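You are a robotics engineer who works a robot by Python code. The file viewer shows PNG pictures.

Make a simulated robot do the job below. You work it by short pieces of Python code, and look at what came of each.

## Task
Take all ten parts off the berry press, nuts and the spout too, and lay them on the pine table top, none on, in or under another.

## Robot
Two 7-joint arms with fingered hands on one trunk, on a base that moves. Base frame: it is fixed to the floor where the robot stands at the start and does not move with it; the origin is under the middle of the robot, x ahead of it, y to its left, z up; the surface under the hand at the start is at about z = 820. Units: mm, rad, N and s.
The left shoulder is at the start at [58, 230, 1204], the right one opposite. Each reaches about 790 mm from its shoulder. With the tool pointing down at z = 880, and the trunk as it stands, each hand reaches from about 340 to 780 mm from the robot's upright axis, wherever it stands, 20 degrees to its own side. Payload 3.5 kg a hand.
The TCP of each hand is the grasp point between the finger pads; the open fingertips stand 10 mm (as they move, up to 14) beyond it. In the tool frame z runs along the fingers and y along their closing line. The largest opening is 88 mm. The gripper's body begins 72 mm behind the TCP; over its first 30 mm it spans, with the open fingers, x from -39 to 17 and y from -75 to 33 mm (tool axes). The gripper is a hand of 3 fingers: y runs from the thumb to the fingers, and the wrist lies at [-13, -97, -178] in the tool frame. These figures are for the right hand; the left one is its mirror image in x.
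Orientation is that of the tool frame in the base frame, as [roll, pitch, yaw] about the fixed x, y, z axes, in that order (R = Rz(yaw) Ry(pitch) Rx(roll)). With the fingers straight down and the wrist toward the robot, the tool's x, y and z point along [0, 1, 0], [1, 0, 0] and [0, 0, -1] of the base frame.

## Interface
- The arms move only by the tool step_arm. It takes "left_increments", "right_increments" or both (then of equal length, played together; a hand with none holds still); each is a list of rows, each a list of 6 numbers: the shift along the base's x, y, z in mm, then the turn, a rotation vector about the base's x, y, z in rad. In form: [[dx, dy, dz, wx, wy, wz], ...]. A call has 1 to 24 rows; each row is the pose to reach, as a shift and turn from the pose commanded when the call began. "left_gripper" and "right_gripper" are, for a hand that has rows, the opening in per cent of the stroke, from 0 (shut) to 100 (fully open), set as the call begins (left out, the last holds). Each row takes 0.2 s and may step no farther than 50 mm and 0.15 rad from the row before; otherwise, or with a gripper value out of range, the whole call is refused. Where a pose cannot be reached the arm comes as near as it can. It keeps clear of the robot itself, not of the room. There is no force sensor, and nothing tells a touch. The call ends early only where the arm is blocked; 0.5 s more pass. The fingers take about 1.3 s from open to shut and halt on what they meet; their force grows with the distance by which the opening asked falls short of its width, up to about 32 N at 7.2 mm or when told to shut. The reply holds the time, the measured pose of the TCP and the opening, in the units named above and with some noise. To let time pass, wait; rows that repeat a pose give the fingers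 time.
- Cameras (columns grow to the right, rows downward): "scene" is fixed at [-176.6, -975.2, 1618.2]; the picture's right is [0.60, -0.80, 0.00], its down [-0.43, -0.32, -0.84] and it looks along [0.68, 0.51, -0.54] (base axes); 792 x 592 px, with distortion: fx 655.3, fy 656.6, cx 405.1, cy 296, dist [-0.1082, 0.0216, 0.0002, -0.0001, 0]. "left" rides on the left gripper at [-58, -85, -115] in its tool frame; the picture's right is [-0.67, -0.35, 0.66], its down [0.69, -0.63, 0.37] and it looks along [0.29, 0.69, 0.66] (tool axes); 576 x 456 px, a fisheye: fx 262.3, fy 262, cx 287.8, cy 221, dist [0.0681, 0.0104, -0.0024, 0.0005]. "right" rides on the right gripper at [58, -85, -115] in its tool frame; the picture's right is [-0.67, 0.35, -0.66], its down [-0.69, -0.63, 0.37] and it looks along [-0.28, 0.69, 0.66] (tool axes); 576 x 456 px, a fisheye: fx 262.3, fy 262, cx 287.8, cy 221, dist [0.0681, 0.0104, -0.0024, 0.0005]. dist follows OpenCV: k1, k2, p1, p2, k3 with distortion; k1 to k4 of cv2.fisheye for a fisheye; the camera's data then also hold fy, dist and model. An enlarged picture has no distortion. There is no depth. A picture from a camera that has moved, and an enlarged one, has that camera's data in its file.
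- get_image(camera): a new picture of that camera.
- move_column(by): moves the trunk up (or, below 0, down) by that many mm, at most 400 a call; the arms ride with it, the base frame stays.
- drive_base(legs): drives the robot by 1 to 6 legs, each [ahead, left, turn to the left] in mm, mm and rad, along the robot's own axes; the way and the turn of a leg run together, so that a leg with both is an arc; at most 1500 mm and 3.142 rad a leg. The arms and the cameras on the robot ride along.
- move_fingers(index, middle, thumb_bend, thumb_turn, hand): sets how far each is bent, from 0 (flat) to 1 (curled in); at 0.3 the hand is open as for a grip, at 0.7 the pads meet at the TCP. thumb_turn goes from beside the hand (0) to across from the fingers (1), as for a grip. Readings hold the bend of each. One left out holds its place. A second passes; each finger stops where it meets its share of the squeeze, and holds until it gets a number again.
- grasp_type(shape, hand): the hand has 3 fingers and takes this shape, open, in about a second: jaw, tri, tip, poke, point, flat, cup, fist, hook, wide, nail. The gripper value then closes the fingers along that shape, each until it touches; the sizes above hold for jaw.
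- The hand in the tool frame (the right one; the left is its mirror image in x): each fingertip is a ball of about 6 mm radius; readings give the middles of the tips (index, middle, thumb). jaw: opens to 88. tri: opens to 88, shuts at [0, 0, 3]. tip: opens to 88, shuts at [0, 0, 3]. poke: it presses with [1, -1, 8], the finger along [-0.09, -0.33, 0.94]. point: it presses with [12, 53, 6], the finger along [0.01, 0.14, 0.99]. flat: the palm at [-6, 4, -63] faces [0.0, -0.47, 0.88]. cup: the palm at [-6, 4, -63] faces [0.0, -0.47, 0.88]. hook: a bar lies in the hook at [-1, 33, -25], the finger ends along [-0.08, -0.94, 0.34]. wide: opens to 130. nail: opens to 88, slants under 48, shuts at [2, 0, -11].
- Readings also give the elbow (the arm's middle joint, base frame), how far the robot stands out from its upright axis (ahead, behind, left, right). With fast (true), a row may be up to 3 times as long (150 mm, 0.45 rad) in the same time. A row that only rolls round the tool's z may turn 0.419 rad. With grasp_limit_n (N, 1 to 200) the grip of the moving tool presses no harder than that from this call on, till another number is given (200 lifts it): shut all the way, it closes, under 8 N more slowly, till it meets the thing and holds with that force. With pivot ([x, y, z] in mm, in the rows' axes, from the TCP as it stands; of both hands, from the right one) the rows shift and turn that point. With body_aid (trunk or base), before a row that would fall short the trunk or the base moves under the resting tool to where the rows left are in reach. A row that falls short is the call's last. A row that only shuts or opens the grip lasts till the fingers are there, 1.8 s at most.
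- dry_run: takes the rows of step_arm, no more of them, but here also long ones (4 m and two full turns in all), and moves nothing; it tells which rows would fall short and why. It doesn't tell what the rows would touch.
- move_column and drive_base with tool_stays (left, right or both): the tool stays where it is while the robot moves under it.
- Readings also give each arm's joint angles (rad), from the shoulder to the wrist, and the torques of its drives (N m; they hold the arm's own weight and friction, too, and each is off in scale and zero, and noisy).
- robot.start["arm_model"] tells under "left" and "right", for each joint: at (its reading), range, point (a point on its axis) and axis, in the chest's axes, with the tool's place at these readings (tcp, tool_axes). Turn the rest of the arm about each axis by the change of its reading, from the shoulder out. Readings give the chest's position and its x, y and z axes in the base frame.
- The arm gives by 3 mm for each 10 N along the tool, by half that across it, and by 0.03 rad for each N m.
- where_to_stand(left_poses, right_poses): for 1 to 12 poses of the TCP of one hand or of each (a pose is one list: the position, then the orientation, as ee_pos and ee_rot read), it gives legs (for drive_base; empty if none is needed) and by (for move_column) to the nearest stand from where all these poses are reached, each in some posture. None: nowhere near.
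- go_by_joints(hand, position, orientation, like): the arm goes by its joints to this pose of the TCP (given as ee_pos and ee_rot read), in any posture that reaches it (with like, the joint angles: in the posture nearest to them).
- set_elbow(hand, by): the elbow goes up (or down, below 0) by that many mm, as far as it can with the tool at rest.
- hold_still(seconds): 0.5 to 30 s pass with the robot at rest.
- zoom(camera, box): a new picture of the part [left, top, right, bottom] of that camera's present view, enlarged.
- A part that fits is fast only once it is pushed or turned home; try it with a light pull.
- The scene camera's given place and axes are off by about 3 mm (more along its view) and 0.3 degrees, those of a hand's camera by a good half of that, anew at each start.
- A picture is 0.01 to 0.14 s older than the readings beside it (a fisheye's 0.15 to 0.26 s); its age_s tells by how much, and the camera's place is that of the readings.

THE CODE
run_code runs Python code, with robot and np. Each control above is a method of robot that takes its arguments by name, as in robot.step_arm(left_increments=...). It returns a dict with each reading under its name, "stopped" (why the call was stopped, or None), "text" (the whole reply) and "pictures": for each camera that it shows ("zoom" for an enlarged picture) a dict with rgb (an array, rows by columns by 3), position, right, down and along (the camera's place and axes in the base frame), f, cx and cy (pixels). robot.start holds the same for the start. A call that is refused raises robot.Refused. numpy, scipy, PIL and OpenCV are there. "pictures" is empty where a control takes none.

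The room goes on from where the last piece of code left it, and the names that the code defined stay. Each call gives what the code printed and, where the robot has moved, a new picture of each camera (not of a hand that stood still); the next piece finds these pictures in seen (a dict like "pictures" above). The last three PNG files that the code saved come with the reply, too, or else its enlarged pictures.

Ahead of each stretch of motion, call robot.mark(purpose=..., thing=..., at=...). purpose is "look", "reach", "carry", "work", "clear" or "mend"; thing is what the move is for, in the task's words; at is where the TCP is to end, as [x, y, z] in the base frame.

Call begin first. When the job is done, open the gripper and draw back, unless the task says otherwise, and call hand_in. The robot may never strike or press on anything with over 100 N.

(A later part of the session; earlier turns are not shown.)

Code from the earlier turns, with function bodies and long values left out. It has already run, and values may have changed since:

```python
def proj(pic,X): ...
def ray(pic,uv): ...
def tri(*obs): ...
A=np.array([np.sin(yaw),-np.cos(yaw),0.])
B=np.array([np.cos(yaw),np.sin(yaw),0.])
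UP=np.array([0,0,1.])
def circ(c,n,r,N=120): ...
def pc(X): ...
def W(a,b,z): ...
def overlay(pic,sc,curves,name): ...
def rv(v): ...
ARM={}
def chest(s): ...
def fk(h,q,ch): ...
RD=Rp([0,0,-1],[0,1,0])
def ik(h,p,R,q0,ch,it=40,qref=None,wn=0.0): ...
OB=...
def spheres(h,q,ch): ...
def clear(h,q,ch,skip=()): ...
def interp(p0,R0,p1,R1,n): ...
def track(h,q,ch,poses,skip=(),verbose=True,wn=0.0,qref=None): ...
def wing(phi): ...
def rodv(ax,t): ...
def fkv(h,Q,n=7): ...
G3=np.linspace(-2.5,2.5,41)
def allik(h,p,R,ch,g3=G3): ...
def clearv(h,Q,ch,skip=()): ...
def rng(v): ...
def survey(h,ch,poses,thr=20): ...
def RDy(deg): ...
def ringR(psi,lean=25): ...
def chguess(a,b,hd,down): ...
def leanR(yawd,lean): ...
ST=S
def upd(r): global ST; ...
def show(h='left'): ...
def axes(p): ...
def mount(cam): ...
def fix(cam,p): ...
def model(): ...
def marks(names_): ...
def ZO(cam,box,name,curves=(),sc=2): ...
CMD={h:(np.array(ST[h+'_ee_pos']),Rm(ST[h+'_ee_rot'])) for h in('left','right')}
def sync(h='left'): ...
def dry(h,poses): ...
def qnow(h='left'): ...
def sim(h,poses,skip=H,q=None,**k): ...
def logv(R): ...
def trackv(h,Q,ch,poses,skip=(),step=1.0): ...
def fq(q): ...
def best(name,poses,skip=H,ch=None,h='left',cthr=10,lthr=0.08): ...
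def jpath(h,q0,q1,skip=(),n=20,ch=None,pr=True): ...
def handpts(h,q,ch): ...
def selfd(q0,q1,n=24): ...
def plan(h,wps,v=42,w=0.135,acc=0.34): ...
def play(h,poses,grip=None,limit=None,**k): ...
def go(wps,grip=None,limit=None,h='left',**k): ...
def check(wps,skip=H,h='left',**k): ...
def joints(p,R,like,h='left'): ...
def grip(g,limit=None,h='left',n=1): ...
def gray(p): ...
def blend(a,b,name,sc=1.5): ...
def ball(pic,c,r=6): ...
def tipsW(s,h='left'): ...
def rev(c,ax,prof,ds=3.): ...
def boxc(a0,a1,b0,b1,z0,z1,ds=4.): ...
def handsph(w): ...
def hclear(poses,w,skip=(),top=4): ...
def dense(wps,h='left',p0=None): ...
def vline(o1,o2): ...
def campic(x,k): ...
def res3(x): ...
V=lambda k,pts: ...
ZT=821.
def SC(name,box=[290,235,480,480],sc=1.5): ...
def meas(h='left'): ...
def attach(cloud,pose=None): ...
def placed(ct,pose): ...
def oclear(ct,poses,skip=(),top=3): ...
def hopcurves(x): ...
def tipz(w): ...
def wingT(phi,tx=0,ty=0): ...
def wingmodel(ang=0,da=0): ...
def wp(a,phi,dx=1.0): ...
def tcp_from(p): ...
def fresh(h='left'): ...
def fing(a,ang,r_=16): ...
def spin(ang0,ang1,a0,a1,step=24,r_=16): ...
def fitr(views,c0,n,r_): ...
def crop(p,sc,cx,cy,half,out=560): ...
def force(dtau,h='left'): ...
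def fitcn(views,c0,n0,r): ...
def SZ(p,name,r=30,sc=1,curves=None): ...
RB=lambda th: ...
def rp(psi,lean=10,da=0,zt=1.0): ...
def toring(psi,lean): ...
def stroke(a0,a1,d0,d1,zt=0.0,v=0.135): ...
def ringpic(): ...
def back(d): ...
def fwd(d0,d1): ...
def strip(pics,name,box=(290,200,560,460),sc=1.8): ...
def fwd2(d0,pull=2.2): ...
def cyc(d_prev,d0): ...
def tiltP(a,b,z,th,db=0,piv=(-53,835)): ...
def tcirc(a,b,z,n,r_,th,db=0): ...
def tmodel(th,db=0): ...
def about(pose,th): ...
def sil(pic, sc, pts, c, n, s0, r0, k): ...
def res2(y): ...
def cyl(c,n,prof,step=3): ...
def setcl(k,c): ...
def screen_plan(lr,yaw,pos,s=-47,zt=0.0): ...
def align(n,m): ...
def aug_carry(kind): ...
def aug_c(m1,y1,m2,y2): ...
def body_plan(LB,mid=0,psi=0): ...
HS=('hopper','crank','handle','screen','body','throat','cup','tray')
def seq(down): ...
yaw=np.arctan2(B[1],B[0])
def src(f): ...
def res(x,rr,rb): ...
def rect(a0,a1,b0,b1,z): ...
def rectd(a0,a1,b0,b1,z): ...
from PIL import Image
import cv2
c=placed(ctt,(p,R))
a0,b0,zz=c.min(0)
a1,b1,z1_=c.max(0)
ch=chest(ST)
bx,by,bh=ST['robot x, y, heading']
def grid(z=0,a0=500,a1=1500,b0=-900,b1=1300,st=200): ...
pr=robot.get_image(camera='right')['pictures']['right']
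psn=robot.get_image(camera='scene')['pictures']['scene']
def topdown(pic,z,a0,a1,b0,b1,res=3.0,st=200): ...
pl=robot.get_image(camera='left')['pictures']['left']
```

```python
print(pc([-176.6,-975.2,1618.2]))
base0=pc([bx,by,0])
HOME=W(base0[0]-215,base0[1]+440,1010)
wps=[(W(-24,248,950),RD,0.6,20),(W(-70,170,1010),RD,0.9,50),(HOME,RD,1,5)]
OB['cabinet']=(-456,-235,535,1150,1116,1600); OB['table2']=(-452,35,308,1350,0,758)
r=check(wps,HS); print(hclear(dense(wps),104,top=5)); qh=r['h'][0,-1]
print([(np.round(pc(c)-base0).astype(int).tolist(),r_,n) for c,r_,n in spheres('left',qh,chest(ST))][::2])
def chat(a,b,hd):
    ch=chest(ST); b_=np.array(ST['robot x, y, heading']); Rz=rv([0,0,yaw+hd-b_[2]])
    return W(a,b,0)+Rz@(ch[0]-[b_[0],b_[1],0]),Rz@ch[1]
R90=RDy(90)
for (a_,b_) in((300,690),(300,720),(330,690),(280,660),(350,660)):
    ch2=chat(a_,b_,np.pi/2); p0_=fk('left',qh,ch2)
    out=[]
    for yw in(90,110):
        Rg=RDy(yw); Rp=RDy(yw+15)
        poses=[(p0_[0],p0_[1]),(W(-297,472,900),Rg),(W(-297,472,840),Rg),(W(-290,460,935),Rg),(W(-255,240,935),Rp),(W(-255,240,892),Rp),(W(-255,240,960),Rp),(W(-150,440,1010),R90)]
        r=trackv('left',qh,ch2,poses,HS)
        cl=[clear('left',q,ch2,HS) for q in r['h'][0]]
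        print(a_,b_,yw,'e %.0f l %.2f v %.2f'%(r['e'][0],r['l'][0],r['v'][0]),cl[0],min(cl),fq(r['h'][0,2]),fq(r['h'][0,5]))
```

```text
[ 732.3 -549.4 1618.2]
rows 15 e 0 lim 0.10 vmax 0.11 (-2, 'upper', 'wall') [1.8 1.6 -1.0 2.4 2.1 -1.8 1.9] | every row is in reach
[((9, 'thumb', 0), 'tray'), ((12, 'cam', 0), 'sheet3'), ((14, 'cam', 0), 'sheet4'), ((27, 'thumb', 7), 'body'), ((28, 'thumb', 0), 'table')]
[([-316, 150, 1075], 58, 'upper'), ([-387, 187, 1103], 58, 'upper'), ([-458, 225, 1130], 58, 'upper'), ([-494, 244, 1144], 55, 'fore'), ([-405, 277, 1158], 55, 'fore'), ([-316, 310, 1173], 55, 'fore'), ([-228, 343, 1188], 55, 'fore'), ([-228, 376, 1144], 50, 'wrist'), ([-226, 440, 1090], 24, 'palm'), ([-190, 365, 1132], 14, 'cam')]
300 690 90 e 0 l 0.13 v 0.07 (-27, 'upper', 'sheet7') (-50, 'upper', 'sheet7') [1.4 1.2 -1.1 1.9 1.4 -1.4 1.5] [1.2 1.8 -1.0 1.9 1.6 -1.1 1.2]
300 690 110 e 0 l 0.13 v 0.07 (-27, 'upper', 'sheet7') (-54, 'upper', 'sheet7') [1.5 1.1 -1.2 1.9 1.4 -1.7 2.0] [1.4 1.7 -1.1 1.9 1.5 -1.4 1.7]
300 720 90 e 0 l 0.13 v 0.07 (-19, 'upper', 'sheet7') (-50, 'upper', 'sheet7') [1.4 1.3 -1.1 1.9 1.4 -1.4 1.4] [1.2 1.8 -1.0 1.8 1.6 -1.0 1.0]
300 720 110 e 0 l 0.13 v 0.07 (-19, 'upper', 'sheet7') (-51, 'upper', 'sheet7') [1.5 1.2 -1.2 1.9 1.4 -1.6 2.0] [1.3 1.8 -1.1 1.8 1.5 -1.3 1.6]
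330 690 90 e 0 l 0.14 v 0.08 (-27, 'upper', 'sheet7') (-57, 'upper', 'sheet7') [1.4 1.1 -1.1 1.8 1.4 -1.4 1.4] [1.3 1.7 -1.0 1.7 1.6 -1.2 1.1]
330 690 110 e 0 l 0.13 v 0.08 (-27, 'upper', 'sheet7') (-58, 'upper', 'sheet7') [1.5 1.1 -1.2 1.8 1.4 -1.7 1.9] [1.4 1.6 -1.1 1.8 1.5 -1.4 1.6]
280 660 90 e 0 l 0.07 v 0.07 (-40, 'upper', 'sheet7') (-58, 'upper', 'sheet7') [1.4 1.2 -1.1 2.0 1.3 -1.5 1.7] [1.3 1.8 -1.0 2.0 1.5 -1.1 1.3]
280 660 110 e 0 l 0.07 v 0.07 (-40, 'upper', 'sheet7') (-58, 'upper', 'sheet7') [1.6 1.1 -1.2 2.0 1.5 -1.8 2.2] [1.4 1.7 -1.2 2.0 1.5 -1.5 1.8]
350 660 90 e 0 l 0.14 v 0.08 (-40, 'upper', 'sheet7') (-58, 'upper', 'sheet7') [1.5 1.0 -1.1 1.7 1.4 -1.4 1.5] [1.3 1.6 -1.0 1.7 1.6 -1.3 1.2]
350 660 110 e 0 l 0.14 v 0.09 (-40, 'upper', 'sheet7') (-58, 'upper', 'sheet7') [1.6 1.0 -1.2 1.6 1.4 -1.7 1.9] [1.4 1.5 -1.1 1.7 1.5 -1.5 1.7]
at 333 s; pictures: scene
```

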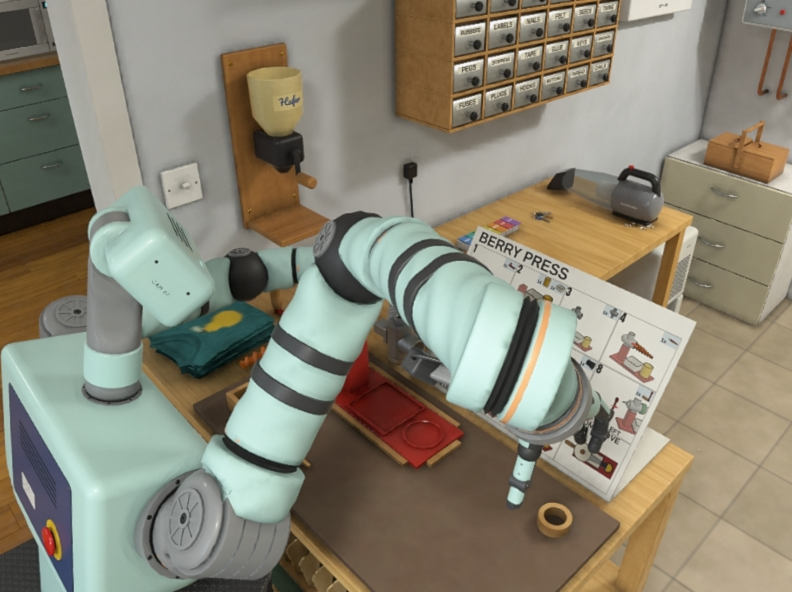

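```python
def chx(a,b,hd,down):
    pitch=0.114+max(down,0)*0.00142; c=np.array([7+max(down,0)*0.42,0,1174-(down*1.09 if down>0 else down)]); Rz=rv([0,0,yaw+hd]); return W(a,b,0)+Rz@c,Rz@rv([0,pitch,0])
hd0=bh-yaw
print(pc(chx(base0[0],base0[1],hd0,120)[0]),pc(chest(ST)[0]))
def rel(ch1,ch2,pose):  # pose that rides from chest 1 to chest 2
    M=ch2[1]@ch1[1].T; return (ch2[0]+M@(pose[0]-ch1[0]),M@pose[1])
res_=[]
for ah,lf in((540,150),(500,120),(560,220)):
    HOME=W(base0[0]-lf,base0[1]+ah,1005)
    poses=[CMD['left'],(W(-24,248,950),RD),(W(-70,170,1005),RD),(HOME,RD)]
    r=trackv('left',qnow('left'),chest(ST),poses,HS); q1=r['h'][0,-1]
    print(ah,lf,'retreat',min(clear('left',q,chest(ST),HS) for q in r['h'][0][1:]),fq(q1),'l %.2f'%r['l'][0])
    for down in(120,0,-80):
        c1=chx(base0[0],base0[1],hd0,down); tgt=(HOME+(120-down)*UP,RD)
        st=rel(chest(ST),c1,(HOME,RD)); q2=trackv('left',q1,c1,[st,tgt],HS)['h'][0,-1]
        el=pc(fk('left',q2,c1)[2][3])-base0
        for (a_,b_,hd) in((290,700,90),(290,800,90),(290,900,90),(330,760,90),(340,800,105)):
            ch2=chx(a_,b_,np.radians(hd),down); p0_=rel(c1,ch2,tgt)
            Rg=RDy(hd+10); Rp=RDy(hd+25)
            poses=[p0_,(W(-297,472,900),Rg),(W(-297,472,840),Rg),(W(-290,460,935),Rg),(W(-255,240,935),Rp),(W(-255,240,892),Rp),(W(-255,240,960),Rp)]
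            r=trackv('left',q2,ch2,poses,HS)
            cl=[clear('left',q,ch2,HS+('table2','table')) for q in r['h'][0]]
            print('  ',down,np.round(el),a_,b_,hd,'e %.0f l %.2f v %.2f'%(r['e'][0],r['l'][0],r['v'][0]),cl[0],min(cl),fq(r['h'][0,5]))
```

```text
[  64.9 -448.3 1043.2] [  64.4 -449.2 1043.6]
540 150 retreat (37, 'upper', 'wall') [1.8 1.2 -1.1 2.0 1.9 -1.9 1.8] l 0.47
   120 [-425.  342. 1125.] 290 700 90 e 0 l 0.47 v 0.06 (-11, 'flange', 'cabinet') (-49, 'upper', 'sheet7') [1.3 1.8 -1.1 1.9 1.5 -1.2 1.4]
   120 [-425.  342. 1125.] 290 800 90 e 0 l 0.46 v 0.06 (-11, 'flange', 'cabinet') (-33, 'fore', 'sheet7') [1.2 1.9 -1.1 1.6 1.7 -1.0 1.0]
   120 [-425.  342. 1125.] 290 900 90 e 0 l 0.45 v 0.08 (-11, 'flange', 'cabinet') (-11, 'flange', 'cabinet') [1.1 1.8 -1.0 1.2 2.0 -0.9 0.5]
   120 [-425.  342. 1125.] 330 760 90 e 0 l 0.48 v 0.05 (17, 'palm', 'cabinet') (-52, 'upper', 'sheet7') [1.2 1.7 -1.0 1.6 1.6 -1.1 1.1]
   120 [-425.  342. 1125.] 340 800 105 e 0 l 0.52 v 0.09 (-10, 'upper', 'sheet7') (-36, 'upper', 'sheet7') [1.5 1.1 -1.0 1.2 1.5 -1.4 1.3]
   0 [-410.  306. 1252.] 290 700 90 e 0 l 0.65 v 0.05 (-24, 'palm', 'cabinet') (-24, 'palm', 'cabinet') [1.0 1.4 -1.2 1.6 1.2 -1.0 1.4]
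   0 [-410.  306. 1252.] 290 800 90 e 0 l 0.64 v 0.05 (-24, 'palm', 'cabinet') (-24, 'palm', 'cabinet') [0.9 1.5 -1.1 1.3 1.4 -0.8 1.0]
   0 [-410.  306. 1252.] 290 900 90 e 0 l 0.63 v 0.09 (-24, 'palm', 'cabinet') (-24, 'palm', 'cabinet') [0.9 1.3 -1.0 0.8 1.8 -0.8 0.3]
   0 [-410.  306. 1252.] 330 760 90 e 0 l 0.66 v 0.06 (2, 'palm', 'cabinet') (-13, 'fore', 'sheet7') [1.0 1.3 -1.1 1.2 1.4 -0.9 1.1]
   0 [-410.  306. 1252.] 340 800 105 e 0 l 0.40 v 0.13 (79, 'palm', 'cabinet') (-6, 'wrist', 'cabinet') [1.3 0.7 -1.1 0.4 1.3 -1.0 0.9]
   -80 [-410.  306. 1332.] 290 700 90 e 0 l 0.64 v 0.06 (-24, 'palm', 'cabinet') (-24, 'palm', 'cabinet') [0.9 1.3 -1.2 1.5 1.0 -0.9 1.5]
   -80 [-410.  306. 1332.] 290 800 90 e 0 l 0.63 v 0.06 (-24, 'palm', 'cabinet') (-24, 'palm', 'cabinet') [0.9 1.3 -1.2 1.2 1.3 -0.6 1.0]
   -80 [-410.  306. 1332.] 290 900 90 e 0 l 0.44 v 0.12 (-24, 'palm', 'cabinet') (-24, 'palm', 'cabinet') [0.9 1.1 -1.0 0.5 1.9 -0.7 0.0]
   -80 [-410.  306. 1332.] 330 760 90 e 0 l 0.66 v 0.07 (2, 'palm', 'cabinet') (2, 'palm', 'cabinet') [0.9 1.2 -1.2 1.1 1.2 -0.7 1.0]
   -80 [-410.  306. 1332.] 340 800 105 e 1665 l 0.00 v 1.20 (79, 'palm', 'cabinet') (-6, 'wrist', 'cabinet') [2.2 2.6 2.5 0.0 2.2 -1.2 -3.0]
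500 120 retreat (41, 'flange', 'sheet6') [1.9 1.2 -1.1 2.2 2.0 -1.9 2.1] l 0.35
   120 [-412.  347. 1142.] 290 700 90 e 0 l 0.36 v 0.06 (16, 'upper', 'sheet7') (-48, 'upper', 'sheet7') [1.3 1.8 -1.1 1.9 1.5 -1.2 1.4]
   120 [-412.  347. 1142.] 290 800 90 e 0 l 0.35 v 0.06 (16, 'palm', 'cabinet') (-33, 'fore', 'sheet7') [1.2 1.9 -1.1 1.6 1.7 -1.0 1.0]
   120 [-412.  347. 1142.] 290 900 90 e 0 l 0.34 v 0.08 (16, 'palm', 'cabinet') (13, 'wrist', 'cabinet') [1.1 1.8 -1.1 1.2 2.0 -0.9 0.5]
   120 [-412.  347. 1142.] 330 760 90 e 0 l 0.36 v 0.05 (49, 'palm', 'cabinet') (-52, 'upper', 'sheet7') [1.2 1.7 -1.0 1.6 1.6 -1.1 1.1]
   120 [-412.  347. 1142.] 340 800 105 e 0 l 0.40 v 0.09 (10, 'upper', 'sheet7') (-36, 'upper', 'sheet7') [1.5 1.1 -1.0 1.2 1.5 -1.4 1.3]
   0 [-401.  308. 1266.] 290 700 90 e 0 l 0.52 v 0.05 (2, 'palm', 'cabinet') (-13, 'upper', 'sheet7') [1.0 1.4 -1.2 1.6 1.2 -1.0 1.5]
   0 [-401.  308. 1266.] 290 800 90 e 0 l 0.51 v 0.05 (2, 'palm', 'cabinet') (1, 'fore', 'sheet7') [0.9 1.5 -1.2 1.3 1.4 -0.8 1.0]
   0 [-401.  308. 1266.] 290 900 90 e 0 l 0.50 v 0.09 (2, 'palm', 'cabinet') (2, 'palm', 'cabinet') [0.9 1.3 -1.0 0.8 1.8 -0.8 0.3]
   0 [-401.  308. 1266.] 330 760 90 e 0 l 0.53 v 0.07 (42, 'palm', 'cabinet') (-12, 'fore', 'sheet7') [1.0 1.3 -1.1 1.2 1.4 -0.9 1.1]
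   0 [-401.  308. 1266.] 340 800 105 e 0 l 0.40 v 0.13 (104, 'palm', 'cabinet') (-6, 'wrist', 'cabinet') [1.3 0.7 -1.1 0.4 1.4 -1.0 0.9]
   -80 [-401.  308. 1346.] 290 700 90 e 0 l 0.51 v 0.06 (2, 'palm', 'cabinet') (2, 'palm', 'cabinet') [0.9 1.3 -1.3 1.5 1.0 -0.9 1.5]
   -80 [-401.  308. 1346.] 290 800 90 e 0 l 0.50 v 0.07 (2, 'palm', 'cabinet') (2, 'palm', 'cabinet') [0.9 1.3 -1.2 1.2 1.3 -0.6 1.0]
   -80 [-401.  308. 1346.] 290 900 90 e 0 l 0.44 v 0.12 (2, 'palm', 'cabinet') (2, 'palm', 'cabinet') [0.9 1.1 -1.0 0.5 1.9 -0.7 0.0]
   -80 [-401.  308. 1346.] 330 760 90 e 0 l 0.52 v 0.08 (42, 'palm', 'cabinet') (13, 'wrist', 'cabinet') [0.9 1.2 -1.2 1.1 1.2 -0.7 1.0]
   -80 [-401.  308. 1346.] 340 800 105 e 1661 l 0.00 v 1.20 (104, 'palm', 'cabinet') (-6, 'wrist', 'cabinet') [2.2 2.6 2.4 0.0 2.2 -1.2 -3.0]
560 220 retreat (-1, 'upper', 'wall') [1.7 1.4 -1.0 2.0 1.9 -1.8 1.6] l 0.53
   120 [-463.  306. 1113.] 290 700 90 e 0 l 0.51 v 0.06 (-32, 'upper', 'sheet7') (-49, 'upper', 'sheet7') [1.3 1.8 -1.1 1.9 1.5 -1.2 1.4]
   120 [-463.  306. 1113.] 290 800 90 e 0 l 0.52 v 0.06 (-30, 'flange', 'cabinet') (-34, 'fore', 'sheet7') [1.2 1.9 -1.1 1.6 1.7 -1.0 1.0]
   120 [-463.  306. 1113.] 290 900 90 e 0 l 0.52 v 0.08 (-30, 'flange', 'cabinet') (-30, 'flange', 'cabinet') [1.1 1.8 -1.0 1.2 2.0 -0.9 0.5]
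   120 [-463.  306. 1113.] 330 760 90 e 0 l 0.54 v 0.05 (-20, 'upper', 'sheet7') (-52, 'upper', 'sheet7') [1.2 1.7 -1.0 1.6 1.6 -1.1 1.1]
   120 [-463.  306. 1113.] 340 800 105 e 0 l 0.57 v 0.09 (-30, 'upper', 'sheet7') (-36, 'upper', 'sheet7') [1.5 1.1 -1.0 1.2 1.5 -1.4 1.3]
   0 [-445.  279. 1242.] 290 700 90 e 0 l 0.70 v 0.05 (28, 'wrist', 'cabinet') (-16, 'upper', 'sheet7') [1.0 1.4 -1.2 1.6 1.2 -1.0 1.4]
   0 [-445.  279. 1242.] 290 800 90 e 0 l 0.70 v 0.05 (-30, 'flange', 'cabinet') (-30, 'flange', 'cabinet') [0.9 1.5 -1.1 1.3 1.4 -0.8 1.0]
   0 [-445.  279. 1242.] 290 900 90 e 0 l 0.71 v 0.09 (-30, 'flange', 'cabinet') (-30, 'flange', 'cabinet') [0.9 1.3 -1.0 0.8 1.8 -0.8 0.3]
   0 [-445.  279. 1242.] 330 760 90 e 0 l 0.73 v 0.05 (-12, 'palm', 'cabinet') (-14, 'fore', 'sheet7') [1.0 1.3 -1.1 1.2 1.4 -0.9 1.1]
   0 [-445.  279. 1242.] 340 800 105 e 0 l 0.40 v 0.13 (101, 'upper', 'sheet7') (-6, 'wrist', 'cabinet') [1.3 0.7 -1.1 0.4 1.3 -1.0 0.9]
   -80 [-445.  279. 1322.] 290 700 90 e 0 l 0.69 v 0.06 (28, 'wrist', 'cabinet') (11, 'upper', 'sheet7') [0.9 1.3 -1.2 1.5 1.0 -0.9 1.5]
   -80 [-445.  279. 1322.] 290 800 90 e 0 l 0.69 v 0.06 (-30, 'flange', 'cabinet') (-30, 'flange', 'cabinet') [0.8 1.3 -1.2 1.2 1.3 -0.6 1.0]
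   -80 [-445.  279. 1322.] 290 900 90 e 0 l 0.44 v 0.12 (-30, 'flange', 'cabinet') (-30, 'flange', 'cabinet') [0.9 1.1 -0.9 0.5 1.9 -0.7 0.0]
   -80 [-445.  279. 1322.] 330 760 90 e 0 l 0.72 v 0.07 (-12, 'palm', 'cabinet') (-12, 'palm', 'cabinet') [0.9 1.2 -1.1 1.1 1.2 -0.7 1.0]
   -80 [-445.  279. 1322.] 340 800 105 e 1677 l 0.00 v 1.20 (120, 'palm', 'cabinet') (-6, 'wrist', 'cabinet') [2.5 2.6 2.5 0.0 2.2 -1.3 -3.0]
at 333 s; pictures: none, as the robot has not moved
```

```python
print(G3 if len(G3)<60 else len(G3), ARM['left']['lo'],ARM['left']['hi'])
SK=HS+('table2','table')
OB['cabinet']=(-456,-250,535,1150,1116,1600)
for down in(120,0):
  for (a_,b_,hd) in((290,700,90),(290,780,90),(330,700,90),(340,740,105),(290,650,90)):
    ch2=chx(a_,b_,np.radians(hd),down)
    for yg,yp in((100,115),(90,90),(120,140),(75,100)):
        Rg=RDy(yg); Rp=RDy(yp)
        poses=[(W(-200,472,950),Rg),(W(-297,472,890),Rg),(W(-297,472,840),Rg),(W(-280,430,935),Rg),(W(-255,240,935),Rp),(W(-255,240,892),Rp),(W(-255,240,960),Rp)]
        Q=allik('left',*poses[0],ch2); Q=Q[Q[:,5]<0]
        if not len(Q): continue
        r=trackv('left',Q,ch2,poses,SK)
        ok=(r['e']<3)&(r['l']>0.12)&(r['v']<0.2)
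        idx=np.where(ok)[0]; idx=idx[np.argsort(-r['c'][idx])]
        s_=[]
        for i in idx:
            if r['c'][i]>20: s_.append((round(Q[i,2],2),round(Q[i,1],2),round(r['c'][i]),round(pc(fk('left',Q[i],ch2)[2][3])[2])))
        print(down,a_,b_,hd,yg,yp,sorted(s_)[:14])
```

```text
[-2.5 -2.4 -2.2 -2.1 -2.  -1.9 -1.8 -1.6 -1.5 -1.4 -1.2 -1.1 -1.  -0.9
 -0.8 -0.6 -0.5 -0.4 -0.2 -0.1  0.   0.1  0.2  0.4  0.5  0.6  0.8  0.9
  1.   1.1  1.2  1.4  1.5  1.6  1.8  1.9  2.   2.1  2.2  2.4  2.5] [-1.2 -0.4 -2.6  0.  -2.9 -2.9 -3. ] [3.  2.6 2.6 2.5 2.9 2.9 3. ]
120 290 700 90 100 115 []
120 290 700 90 90 90 []
120 290 700 90 120 140 []
120 290 700 90 75 100 []
120 290 780 90 100 115 [(np.float64(2.25), np.float64(-0.22), 25, 1197)]
120 290 780 90 90 90 [(np.float64(0.12), np.float64(1.06), 37, 928), (np.float64(2.0), np.float64(-0.28), 34, 1142), (np.float64(2.12), np.float64(-0.22), 33, 1174), (np.float64(2.25), np.float64(-0.15), 32, 1208)]
120 290 780 90 120 140 []
120 290 780 90 75 100 [(np.float64(0.25), np.float64(0.93), 54, 898), (np.float64(1.5), np.float64(-0.26), 53, 1030), (np.float64(1.62), np.float64(-0.26), 49, 1059), (np.float64(1.75), np.float64(-0.25), 45, 1088), (np.float64(1.88), np.float64(-0.22), 41, 1119), (np.float64(2.0), np.float64(-0.18), 37, 1151), (np.float64(2.12), np.float64(-0.12), 34, 1185), (np.float64(2.25), np.float64(-0.04), 34, 1220)]
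120 330 700 90 100 115 []
120 330 700 90 90 90 []
120 330 700 90 120 140 []
120 330 700 90 75 100 [(np.float64(0.0), np.float64(0.75), 48, 898), (np.float64(2.38), np.float64(-0.25), 51, 1198)]
120 340 740 105 100 115 [(np.float64(0.38), np.float64(-0.26), 25, 888)]
120 340 740 105 90 90 [(np.float64(0.5), np.float64(-0.31), 37, 899)]
120 340 740 105 120 140 []
120 340 740 105 75 100 []
120 290 650 90 100 115 []
120 290 650 90 90 90 []
120 290 650 90 120 140 []
120 290 650 90 75 100 []
0 290 700 90 100 115 [(np.float64(-2.12), np.float64(1.19), 25, 1299), (np.float64(-2.0), np.float64(1.23), 25, 1281), (np.float64(-1.88), np.float64(1.25), 25, 1264), (np.float64(-1.75), np.float64(1.27), 25, 1248), (np.float64(-1.62), np.float64(1.28), 25, 1231), (np.float64(0.25), np.float64(-0.17), 25, 917)]
0 290 700 90 90 90 [(np.float64(-2.12), np.float64(1.25), 37, 1296), (np.float64(-2.0), np.float64(1.28), 37, 1279), (np.float64(-1.88), np.float64(1.3), 37, 1263), (np.float64(-1.75), np.float64(1.32), 37, 1248), (np.float64(-1.62), np.float64(1.32), 31, 1232), (np.float64(0.38), np.float64(-0.24), 36, 925)]
0 290 700 90 120 140 []
0 290 700 90 75 100 [(np.float64(-2.0), np.float64(1.34), 54, 1277), (np.float64(-1.88), np.float64(1.36), 54, 1262), (np.float64(-1.75), np.float64(1.37), 43, 1248), (np.float64(-1.62), np.float64(1.38), 29, 1234), (np.float64(0.38), np.float64(-0.12), 33, 920), (np.float64(0.5), np.float64(-0.25), 49, 933)]
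0 290 780 90 100 115 [(np.float64(-2.25), np.float64(1.4), 25, 1299), (np.float64(-2.12), np.float64(1.43), 25, 1286), (np.float64(-2.0), np.float64(1.46), 25, 1273), (np.float64(-1.88), np.float64(1.47), 25, 1261), (np.float64(-1.75), np.float64(1.49), 25, 1250), (np.float64(-1.62), np.float64(1.49), 25, 1238), (np.float64(-1.5), np.float64(1.49), 23, 1226), (np.float64(0.38), np.float64(0.05), 25, 913), (np.float64(0.5), np.float64(-0.09), 25, 921), (np.float64(0.62), np.float64(-0.21), 25, 935), (np.float64(0.75), np.float64(-0.31), 25, 952)]
0 290 780 90 90 90 [(np.float64(-2.12), np.float64(1.47), 37, 1284), (np.float64(-2.0), np.float64(1.5), 34, 1272), (np.float64(-1.88), np.float64(1.51), 30, 1261), (np.float64(-1.75), np.float64(1.52), 26, 1250), (np.float64(-1.62), np.float64(1.53), 21, 1239), (np.float64(0.5), np.float64(-0.02), 32, 919), (np.float64(0.62), np.float64(-0.14), 37, 931), (np.float64(0.75), np.float64(-0.24), 37, 946), (np.float64(2.38), np.float64(-0.25), 35, 1233)]
0 290 780 90 120 140 []
0 290 780 90 75 100 [(np.float64(-2.12), np.float64(1.51), 53, 1281), (np.float64(-2.0), np.float64(1.53), 47, 1270), (np.float64(-1.88), np.float64(1.55), 40, 1260), (np.float64(-1.75), np.float64(1.56), 34, 1250), (np.float64(-1.62), np.float64(1.56), 28, 1241), (np.float64(-1.5), np.float64(1.56), 21, 1231), (np.float64(0.38), np.float64(0.24), 29, 919), (np.float64(0.5), np.float64(0.09), 41, 920), (np.float64(0.62), np.float64(-0.04), 51, 928), (np.float64(0.75), np.float64(-0.14), 54, 942), (np.float64(0.88), np.float64(-0.22), 54, 959), (np.float64(1.0), np.float64(-0.29), 54, 978), (np.float64(2.25), np.float64(-0.23), 44, 1210), (np.float64(2.38), np.float64(-0.15), 42, 1242)]
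0 330 700 90 100 115 [(np.float64(-2.25), np.float64(1.07), 25, 1314), (np.float64(-2.12), np.float64(1.12), 25, 1297), (np.float64(-2.0), np.float64(1.16), 25, 1279), (np.float64(-1.88), np.float64(1.18), 25, 1262), (np.float64(-1.75), np.float64(1.2), 25, 1245), (np.float64(-1.62), np.float64(1.21), 25, 1228), (np.float64(0.25), np.float64(-0.1), 24, 928), (np.float64(0.38), np.float64(-0.23), 25, 938)]
0 330 700 90 90 90 [(np.float64(-2.25), np.float64(1.12), 37, 1311), (np.float64(-2.12), np.float64(1.17), 37, 1294), (np.float64(-2.0), np.float64(1.2), 37, 1278), (np.float64(-1.88), np.float64(1.23), 37, 1262), (np.float64(-1.75), np.float64(1.24), 32, 1245), (np.float64(-1.62), np.float64(1.25), 24, 1229), (np.float64(0.5), np.float64(-0.28), 32, 947)]
0 330 700 90 120 140 []
0 330 700 90 75 100 [(np.float64(-2.12), np.float64(1.22), 54, 1291), (np.float64(-2.0), np.float64(1.25), 51, 1275), (np.float64(-1.88), np.float64(1.28), 43, 1260), (np.float64(-1.75), np.float64(1.29), 35, 1245), (np.float64(-1.62), np.float64(1.3), 21, 1230), (np.float64(0.5), np.float64(-0.18), 32, 943), (np.float64(0.62), np.float64(-0.28), 46, 957)]
0 340 740 105 100 115 [(np.float64(-2.38), np.float64(0.66), 25, 1324), (np.float64(-2.25), np.float64(0.72), 21, 1310), (np.float64(0.25), np.float64(-0.23), 23, 967)]
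0 340 740 105 90 90 []
0 340 740 105 120 140 []
0 340 740 105 75 100 []
0 290 650 90 100 115 [(np.float64(-2.12), np.float64(1.02), 25, 1308), (np.float64(-2.0), np.float64(1.06), 25, 1288), (np.float64(-1.88), np.float64(1.09), 25, 1268), (np.float64(-1.75), np.float64(1.11), 25, 1248), (np.float64(-1.62), np.float64(1.12), 24, 1228), (np.float64(0.12), np.float64(-0.25), 25, 920)]
0 290 650 90 90 90 [(np.float64(-2.0), np.float64(1.12), 37, 1285), (np.float64(-1.88), np.float64(1.15), 37, 1266), (np.float64(-1.75), np.float64(1.17), 37, 1247), (np.float64(-1.62), np.float64(1.17), 22, 1229)]
0 290 650 90 120 140 []
0 290 650 90 75 100 [(np.float64(-2.12), np.float64(1.15), 53, 1300), (np.float64(-2.0), np.float64(1.19), 53, 1282), (np.float64(-1.88), np.float64(1.21), 50, 1265), (np.float64(-1.75), np.float64(1.23), 36, 1247), (np.float64(-1.62), np.float64(1.24), 21, 1230), (np.float64(0.25), np.float64(-0.2), 24, 920)]
at 333 s; pictures: none, as the robot has not moved
```

```python
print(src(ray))
psf=fix('scene',psn)
o_,d_=psf['position'],None
d_=ray(psf,(138,187)); d_=d_[1] if isinstance(d_,tuple) else d_
t_=((W(64,0,0)-o_)@A)/(d_@A); print('head top',pc(o_+t_*d_))
HOME=W(base0[0]-120,base0[1]+500,1000)
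wps=[(W(-24,248,950),RD,0.6,20),(W(-50,165,1000),RD,0.9,50),(HOME,RD,1,5)]
r=check(wps,HS); q1=r['h'][0,-1]; print(hclear(dense(wps),104,top=6))
c1=chx(base0[0],base0[1],hd0,0); tgt=(HOME+120*UP,RD)
st=rel(chest(ST),c1,(HOME,RD)); q2=trackv('left',q1,c1,[st,tgt],HS)['h'][0,-1]
print(fq(q2),np.round(pc(fk('left',q2,c1)[2][3])-base0))
Q=allik('left',*tgt,c1); Q=Q[(Q[:,5]<0)&(Q[:,2]<-0.9)]
ch2=chx(290,700,np.pi/2,0); p0_=rel(c1,ch2,tgt); print(pc(p0_[0]))
Rg=RDy(85); Rp=RDy(100)
poses=[p0_,(W(-220,475,960),Rg),(W(-297,472,890),Rg),(W(-297,472,840),Rg),(W(-280,430,935),Rg),(W(-255,240,935),Rp),(W(-255,240,892),Rp),(W(-255,240,960),Rp)]
r=trackv('left',Q,ch2,poses,SK)
for i in np.argsort(-Q[:,2]): print(fq(Q[i]),np.round(pc(fk('left',Q[i],c1)[2][3])-base0),'e %.0f l %.2f v %.2f c %.0f'%(r['e'][i],r['l'][i],r['v'][i],r['c'][i]),[clear('left',q,ch2,SK) for q in r['h'][i][[0,3,6]]],fq(r['h'][i,6]))
```

```text
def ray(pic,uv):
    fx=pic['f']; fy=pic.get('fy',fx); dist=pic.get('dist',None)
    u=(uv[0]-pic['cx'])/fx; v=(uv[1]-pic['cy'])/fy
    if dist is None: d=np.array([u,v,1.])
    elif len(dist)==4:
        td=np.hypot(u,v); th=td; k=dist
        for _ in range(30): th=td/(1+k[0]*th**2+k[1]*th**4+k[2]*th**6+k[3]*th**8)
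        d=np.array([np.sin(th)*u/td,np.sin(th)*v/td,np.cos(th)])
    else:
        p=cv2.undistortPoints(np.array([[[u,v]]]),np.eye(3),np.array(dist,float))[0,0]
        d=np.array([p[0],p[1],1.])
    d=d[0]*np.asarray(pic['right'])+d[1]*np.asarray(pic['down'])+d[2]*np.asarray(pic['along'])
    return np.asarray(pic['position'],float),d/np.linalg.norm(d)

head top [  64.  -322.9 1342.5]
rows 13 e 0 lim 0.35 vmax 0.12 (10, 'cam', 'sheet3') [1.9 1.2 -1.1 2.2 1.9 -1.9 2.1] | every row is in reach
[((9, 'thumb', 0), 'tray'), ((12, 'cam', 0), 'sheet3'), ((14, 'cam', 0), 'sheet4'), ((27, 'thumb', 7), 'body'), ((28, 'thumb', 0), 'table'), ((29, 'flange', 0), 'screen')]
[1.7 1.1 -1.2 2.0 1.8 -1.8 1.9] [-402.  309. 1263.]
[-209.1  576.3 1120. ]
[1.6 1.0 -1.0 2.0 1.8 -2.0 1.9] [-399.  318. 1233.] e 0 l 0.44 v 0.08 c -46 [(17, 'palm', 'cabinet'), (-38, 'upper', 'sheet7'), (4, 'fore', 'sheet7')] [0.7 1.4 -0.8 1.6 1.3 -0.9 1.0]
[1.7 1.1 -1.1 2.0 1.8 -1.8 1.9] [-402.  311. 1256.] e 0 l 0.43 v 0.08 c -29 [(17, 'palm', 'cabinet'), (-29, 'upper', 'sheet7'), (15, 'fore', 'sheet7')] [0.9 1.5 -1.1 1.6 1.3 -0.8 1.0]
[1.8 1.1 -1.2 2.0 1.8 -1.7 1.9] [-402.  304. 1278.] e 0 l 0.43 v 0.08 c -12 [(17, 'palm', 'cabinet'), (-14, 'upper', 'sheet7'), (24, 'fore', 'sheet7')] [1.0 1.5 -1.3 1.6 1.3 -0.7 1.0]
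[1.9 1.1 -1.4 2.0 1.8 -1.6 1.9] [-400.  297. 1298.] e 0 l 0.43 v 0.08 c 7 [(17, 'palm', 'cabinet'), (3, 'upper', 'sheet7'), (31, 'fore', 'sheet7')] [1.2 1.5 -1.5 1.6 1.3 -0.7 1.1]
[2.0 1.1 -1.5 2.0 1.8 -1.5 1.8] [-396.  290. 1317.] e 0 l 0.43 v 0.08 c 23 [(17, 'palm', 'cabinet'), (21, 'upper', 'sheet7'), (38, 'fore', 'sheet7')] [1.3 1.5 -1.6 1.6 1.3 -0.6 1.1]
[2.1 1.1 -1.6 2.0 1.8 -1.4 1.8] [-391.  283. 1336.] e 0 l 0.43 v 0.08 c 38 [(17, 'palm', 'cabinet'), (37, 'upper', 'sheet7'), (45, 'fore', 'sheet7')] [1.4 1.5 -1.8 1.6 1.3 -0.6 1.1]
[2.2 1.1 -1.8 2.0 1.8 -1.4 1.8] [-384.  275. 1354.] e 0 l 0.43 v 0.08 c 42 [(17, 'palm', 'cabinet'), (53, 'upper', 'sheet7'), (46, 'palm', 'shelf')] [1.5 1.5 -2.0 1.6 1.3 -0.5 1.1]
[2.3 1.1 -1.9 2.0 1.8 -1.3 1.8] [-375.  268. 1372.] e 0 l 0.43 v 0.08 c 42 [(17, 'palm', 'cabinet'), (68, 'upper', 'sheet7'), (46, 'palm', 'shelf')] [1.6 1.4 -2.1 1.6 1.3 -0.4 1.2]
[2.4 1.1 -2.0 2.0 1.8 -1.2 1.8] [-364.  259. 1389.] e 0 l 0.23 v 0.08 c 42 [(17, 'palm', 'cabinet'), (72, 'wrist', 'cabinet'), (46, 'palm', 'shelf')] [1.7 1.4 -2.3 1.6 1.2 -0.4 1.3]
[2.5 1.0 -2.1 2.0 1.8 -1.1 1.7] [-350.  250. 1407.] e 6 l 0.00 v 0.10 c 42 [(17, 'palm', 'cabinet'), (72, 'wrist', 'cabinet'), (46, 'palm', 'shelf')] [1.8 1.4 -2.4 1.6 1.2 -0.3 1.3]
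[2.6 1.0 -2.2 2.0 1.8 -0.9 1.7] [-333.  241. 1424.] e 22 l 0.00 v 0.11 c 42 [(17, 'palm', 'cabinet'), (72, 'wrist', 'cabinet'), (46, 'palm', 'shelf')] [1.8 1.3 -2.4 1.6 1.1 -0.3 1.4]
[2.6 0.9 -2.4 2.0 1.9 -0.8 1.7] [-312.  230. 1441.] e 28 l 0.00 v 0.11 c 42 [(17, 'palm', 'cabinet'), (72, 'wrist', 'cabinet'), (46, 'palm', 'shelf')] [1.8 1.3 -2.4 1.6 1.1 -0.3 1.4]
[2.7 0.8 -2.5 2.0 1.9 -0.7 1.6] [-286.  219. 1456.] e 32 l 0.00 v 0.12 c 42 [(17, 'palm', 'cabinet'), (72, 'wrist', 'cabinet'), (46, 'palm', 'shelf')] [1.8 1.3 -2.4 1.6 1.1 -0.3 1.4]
at 333 s; pictures: scene
```

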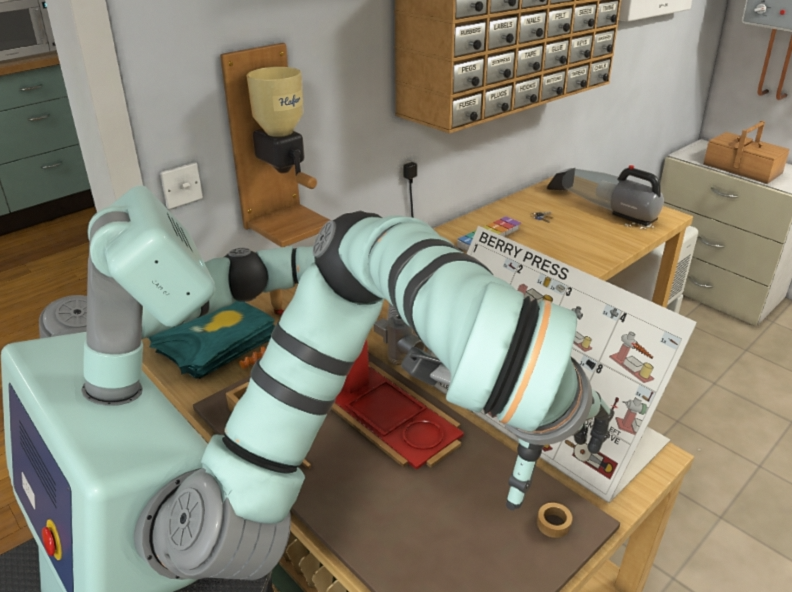

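```python
HOME=W(base0[0]-120,base0[1]+480,985)
wps=[(W(-25,249,945),RD,0.6,20),(W(-55,160,985),RD,0.9,50),(HOME,RD,1,5)]
r=check(wps,HS); q1=r['h'][0,-1]; print(hclear(dense(wps),104,top=8)); print([clear('left',q,chest(ST),HS) for q in r['h'][0][3::2]])
c1=chx(base0[0],base0[1],hd0,0); tgt=(HOME+120*UP,RD)
st=rel(chest(ST),c1,(HOME,RD)); q2=trackv('left',q1,c1,[st,tgt],HS)['h'][0,-1]
print(fq(q2),np.round(pc(fk('left',q2,c1)[2][3])-base0),clear('left',q2,c1,HS))
if r['l'][0]>0.15 and min(clear('left',q,chest(ST),HS) for q in r['h'][0][4:])[0]>25:
    robot.mark(purpose='clear',thing='tray',at=[float(x) for x in HOME])
    ok=go(wps,grip=None); show()
```

```text
rows 13 e 0 lim 0.25 vmax 0.13 (10, 'cam', 'sheet3') [1.9 1.2 -1.1 2.3 1.9 -1.9 2.1] | every row is in reach
[((9, 'thumb', 0), 'tray'), ((12, 'cam', 0), 'sheet3'), ((14, 'cam', 0), 'sheet4'), ((28, 'thumb', 0), 'table'), ((28, 'thumb', 3), 'body'), ((29, 'flange', 0), 'screen'), ((32, 'cam', 0), 'sheet5'), ((36, 'cam', 0), 'sheet2')]
[(34, 'wrist', 'sheet5'), (53, 'flange', 'sheet6'), (96, 'palm', 'sheet5'), (74, 'upper', 'wall'), (51, 'upper', 'wall'), (46, 'upper', 'wall')]
[1.7 1.1 -1.2 2.1 1.8 -1.8 2.0] [-408.  305. 1261.] (54, 'upper', 'wall')
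rows 13 off [0.2 0.5 0.8] [-3.0, 2.0, 3.0] mrad
t 336.4 left tcp [-55.3 -25.2 985.8] z [-0.002, -0.003, -1.0] y [-0.003, 1.0, -0.003] w 105.2
   q [1.944, 1.204, -1.169, 2.264, 1.934, -1.913, 2.133] elbow [-354.1 -164.1 1144.3] tips [[-4.6, 57.3, -2.8], [8.8, 58.3, -1.1], [0.3, -58.3, -3.5]] tau [11.59, 0.74, 5.81, -3.16, -0.52, -0.35, 0.06]
at 336 s; pictures: scene, left
```

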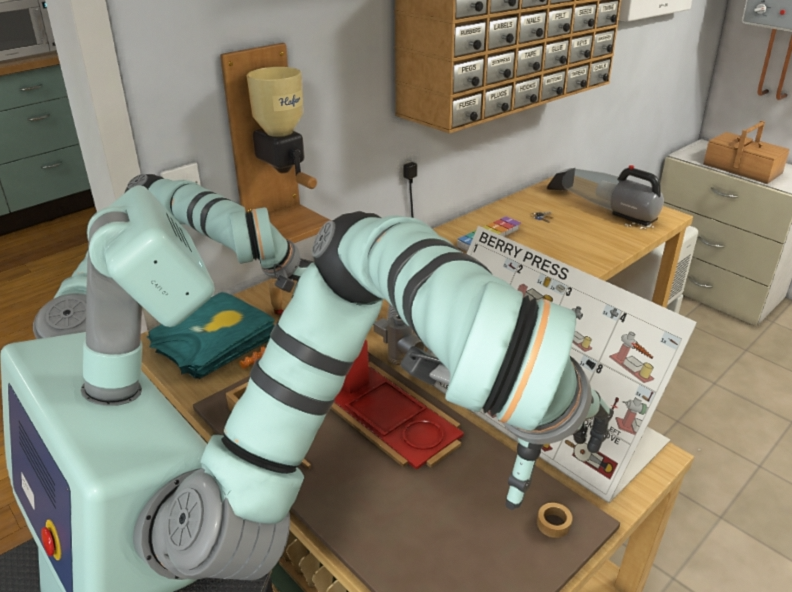

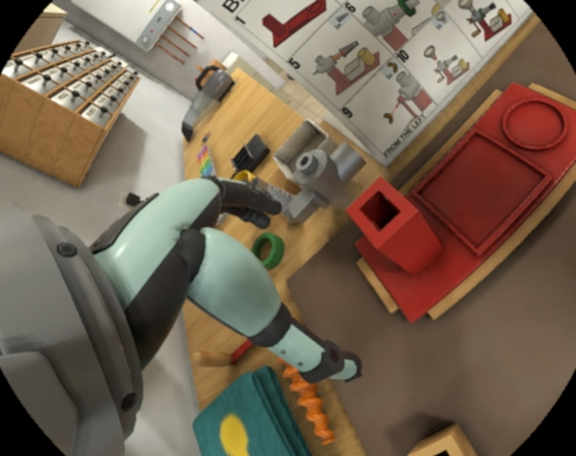

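```python
robot.mark(purpose='mend',thing='hopper',at=[float(x) for x in W(-297,472,840)])
r=upd(robot.move_column(by=120)); print(r['stopped']); sync(); show()
print(pc(chest(ST)[0]),ST['chest axes'],ST['trunk travel left (down, up)'],ST['stands out'])
q=qnow('left'); p_,R_=meas()
Q=allik('left',p_,R_,chest(ST)); Q=Q[(Q[:,5]<0)&(Q[:,2]<-1.0)&(Q[:,2]>-2.2)]
for qq in Q[np.argsort(-Q[:,2])]: print(fq(qq),np.round(pc(fk('left',qq,chest(ST))[2][3])),clear('left',qq,chest(ST),HS))
```

```text
None
t 338.4 left tcp [ -56.1  -24.3 1102.6] z [0.003, -0.001, -1.0] y [0.001, 1.0, -0.001] w 105.2
   q [1.852, 1.134, -1.363, 2.105, 1.773, -1.663, 1.944] elbow [-341.5 -213.  1291.7] tips [[-4.6, 57.3, -2.8], [8.8, 58.3, -1.1], [0.3, -58.3, -3.5]] tau [12.49, 1.86, 6.48, -2.45, -0.5, -0.29, 0.06]
[  64.4 -498.3 1172.4] [[0.977, -0.179, -0.1155], [0.1802, 0.9836, 0.0001], [0.1136, -0.0209, 0.9933]] [-250.0, 205.0] [550.0, 238.0, 473.0, 534.0]
[1.7 1.1 -1.1 2.1 1.8 -1.9 2.0] [-344. -198. 1248.] (54, 'upper', 'wall')
[1.8 1.1 -1.2 2.1 1.8 -1.7 1.9] [-344. -204. 1270.] (54, 'upper', 'wall')
[1.9 1.1 -1.4 2.1 1.8 -1.6 1.9] [-342. -211. 1291.] (57, 'upper', 'wall')
[2.0 1.1 -1.5 2.1 1.8 -1.6 1.9] [-338. -218. 1311.] (62, 'upper', 'wall')
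[2.1 1.1 -1.6 2.1 1.7 -1.5 1.9] [-333. -224. 1330.] (68, 'upper', 'wall')
[2.2 1.1 -1.8 2.1 1.7 -1.4 1.9] [-326. -232. 1348.] (77, 'upper', 'wall')
[2.3 1.1 -1.9 2.1 1.7 -1.3 1.9] [-317. -239. 1366.] (88, 'upper', 'wall')
[2.4 1.1 -2.0 2.1 1.7 -1.2 1.8] [-306. -247. 1385.] (101, 'upper', 'wall')
[2.5 1.0 -2.1 2.1 1.7 -1.1 1.8] [-292. -256. 1403.] (117, 'upper', 'wall')
at 338 s; pictures: scene, right, left
```

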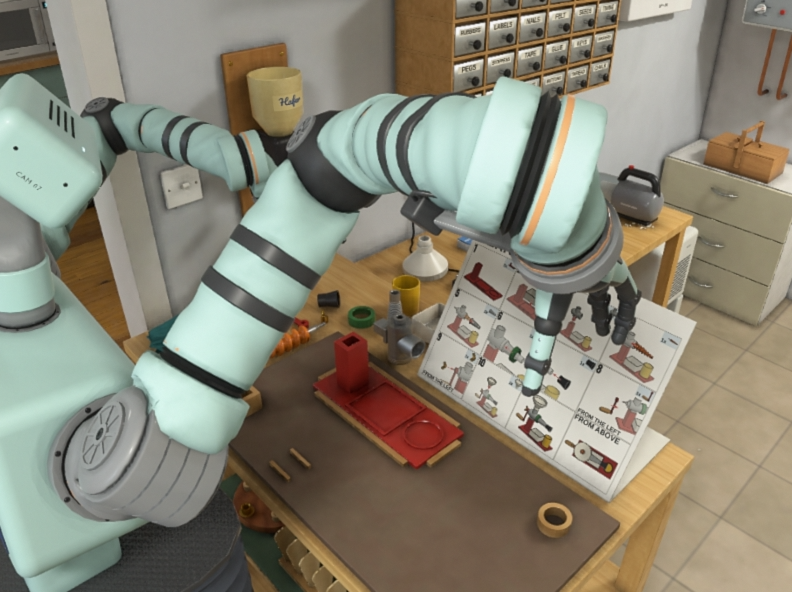

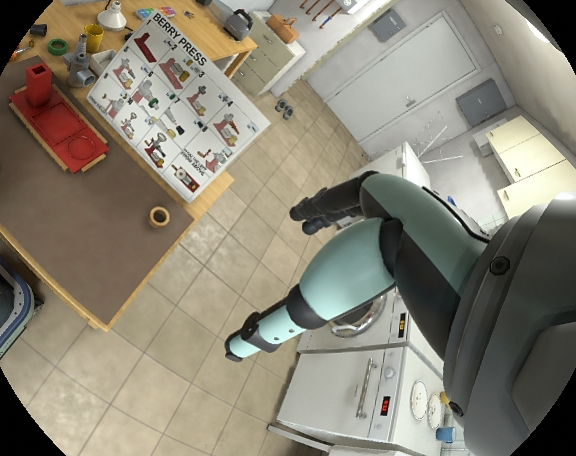

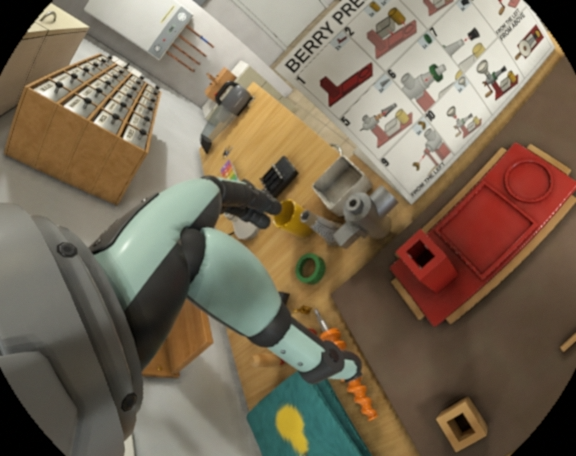

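```python
pz=SZ(W(-270,330,830),'a.png',r=60,sc=1,curves=[circ(W(-255,240,ZT),UP,58),circ(W(-296.5,471,860),UP,15.5),rectd(-452,40,-249,305,ZT)])
plh=fix('left',robot.get_image(camera='left')['pictures']['left'])
zl=fix('left',ZO('left',[230,70,390,230],'b.png',[],1))
Image.fromarray(topdown(fix('scene',robot.zoom(camera='scene',box=[280,220,480,370])['pictures']['zoom']),ZT,-460,60,0,420,res=0.6,st=50)).save('c.png')
```

```text
at 338 s; pictures: a.png, b.png, c.png
```

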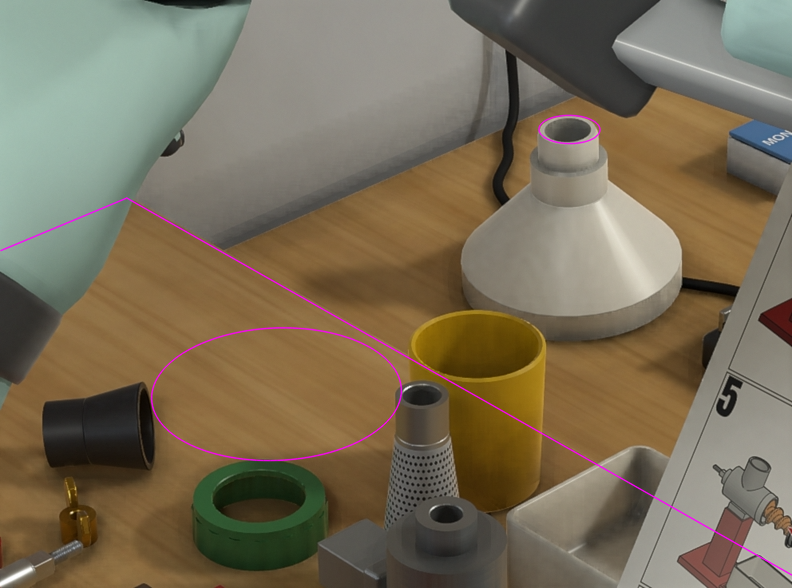

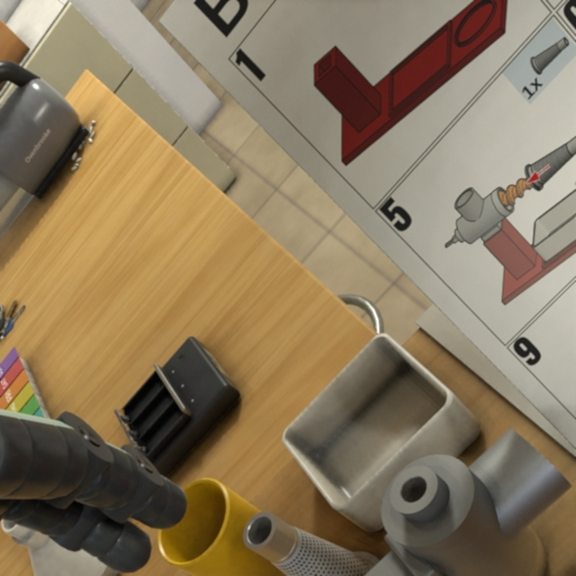

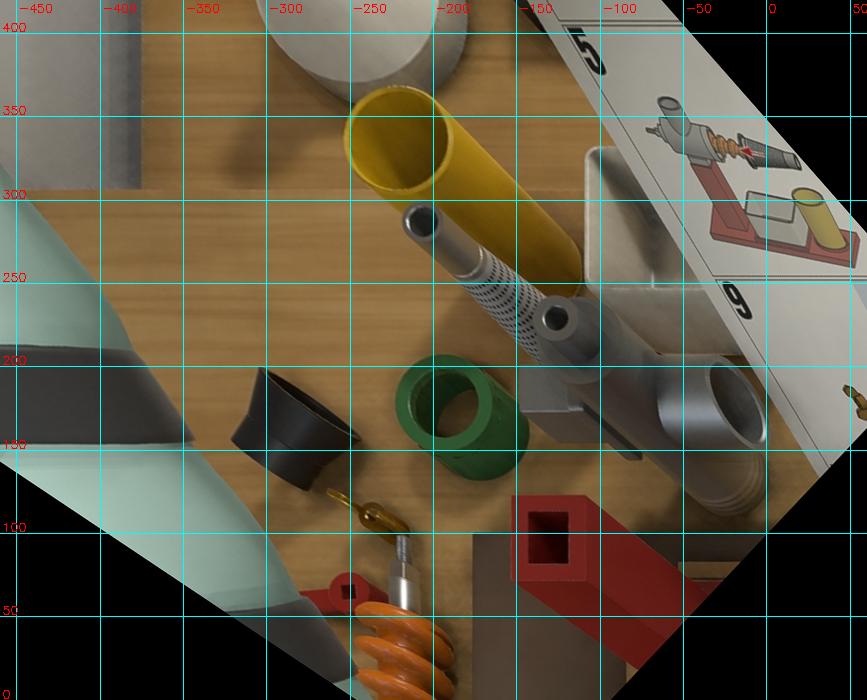

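```python
plf=fix('left',pl)
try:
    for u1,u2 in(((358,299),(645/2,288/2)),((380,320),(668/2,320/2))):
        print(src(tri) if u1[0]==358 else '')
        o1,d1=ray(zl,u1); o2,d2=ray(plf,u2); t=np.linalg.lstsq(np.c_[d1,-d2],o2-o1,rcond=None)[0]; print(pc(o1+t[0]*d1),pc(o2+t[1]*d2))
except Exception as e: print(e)
for u in((85,70),(330,293)):
    o1,d1=ray(zl,u); print('edge',pc(o1+d1*(758-o1[2])/d1[2]))
r=upd(robot.set_elbow(hand='left',by=58)); print(r['stopped']); show()
r=upd(robot.grasp_type(shape='jaw',hand='left')); sync(); show(); print(ST['stands out'],ST['robot x, y, heading'])
```

```text
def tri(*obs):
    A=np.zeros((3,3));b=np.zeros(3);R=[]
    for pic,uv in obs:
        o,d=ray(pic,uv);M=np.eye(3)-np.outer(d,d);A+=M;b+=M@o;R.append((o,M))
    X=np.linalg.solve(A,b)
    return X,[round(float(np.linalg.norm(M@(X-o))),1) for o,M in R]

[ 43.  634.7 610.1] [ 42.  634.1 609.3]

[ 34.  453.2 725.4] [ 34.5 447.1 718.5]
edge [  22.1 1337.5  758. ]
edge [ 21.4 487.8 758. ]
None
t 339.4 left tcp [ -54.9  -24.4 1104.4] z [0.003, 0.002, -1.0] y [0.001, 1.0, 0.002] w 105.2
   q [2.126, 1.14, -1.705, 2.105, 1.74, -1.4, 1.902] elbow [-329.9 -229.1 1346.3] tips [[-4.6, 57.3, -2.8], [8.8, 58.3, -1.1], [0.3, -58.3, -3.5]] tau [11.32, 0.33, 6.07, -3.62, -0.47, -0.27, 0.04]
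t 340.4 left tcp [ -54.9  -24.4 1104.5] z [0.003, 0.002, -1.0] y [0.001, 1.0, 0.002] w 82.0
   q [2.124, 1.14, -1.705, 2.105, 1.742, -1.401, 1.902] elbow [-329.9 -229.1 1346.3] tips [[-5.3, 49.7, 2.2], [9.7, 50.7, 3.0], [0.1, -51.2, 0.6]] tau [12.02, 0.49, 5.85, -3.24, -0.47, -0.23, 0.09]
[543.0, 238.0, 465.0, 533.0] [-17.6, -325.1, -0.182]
at 341 s; pictures: scene, left
```

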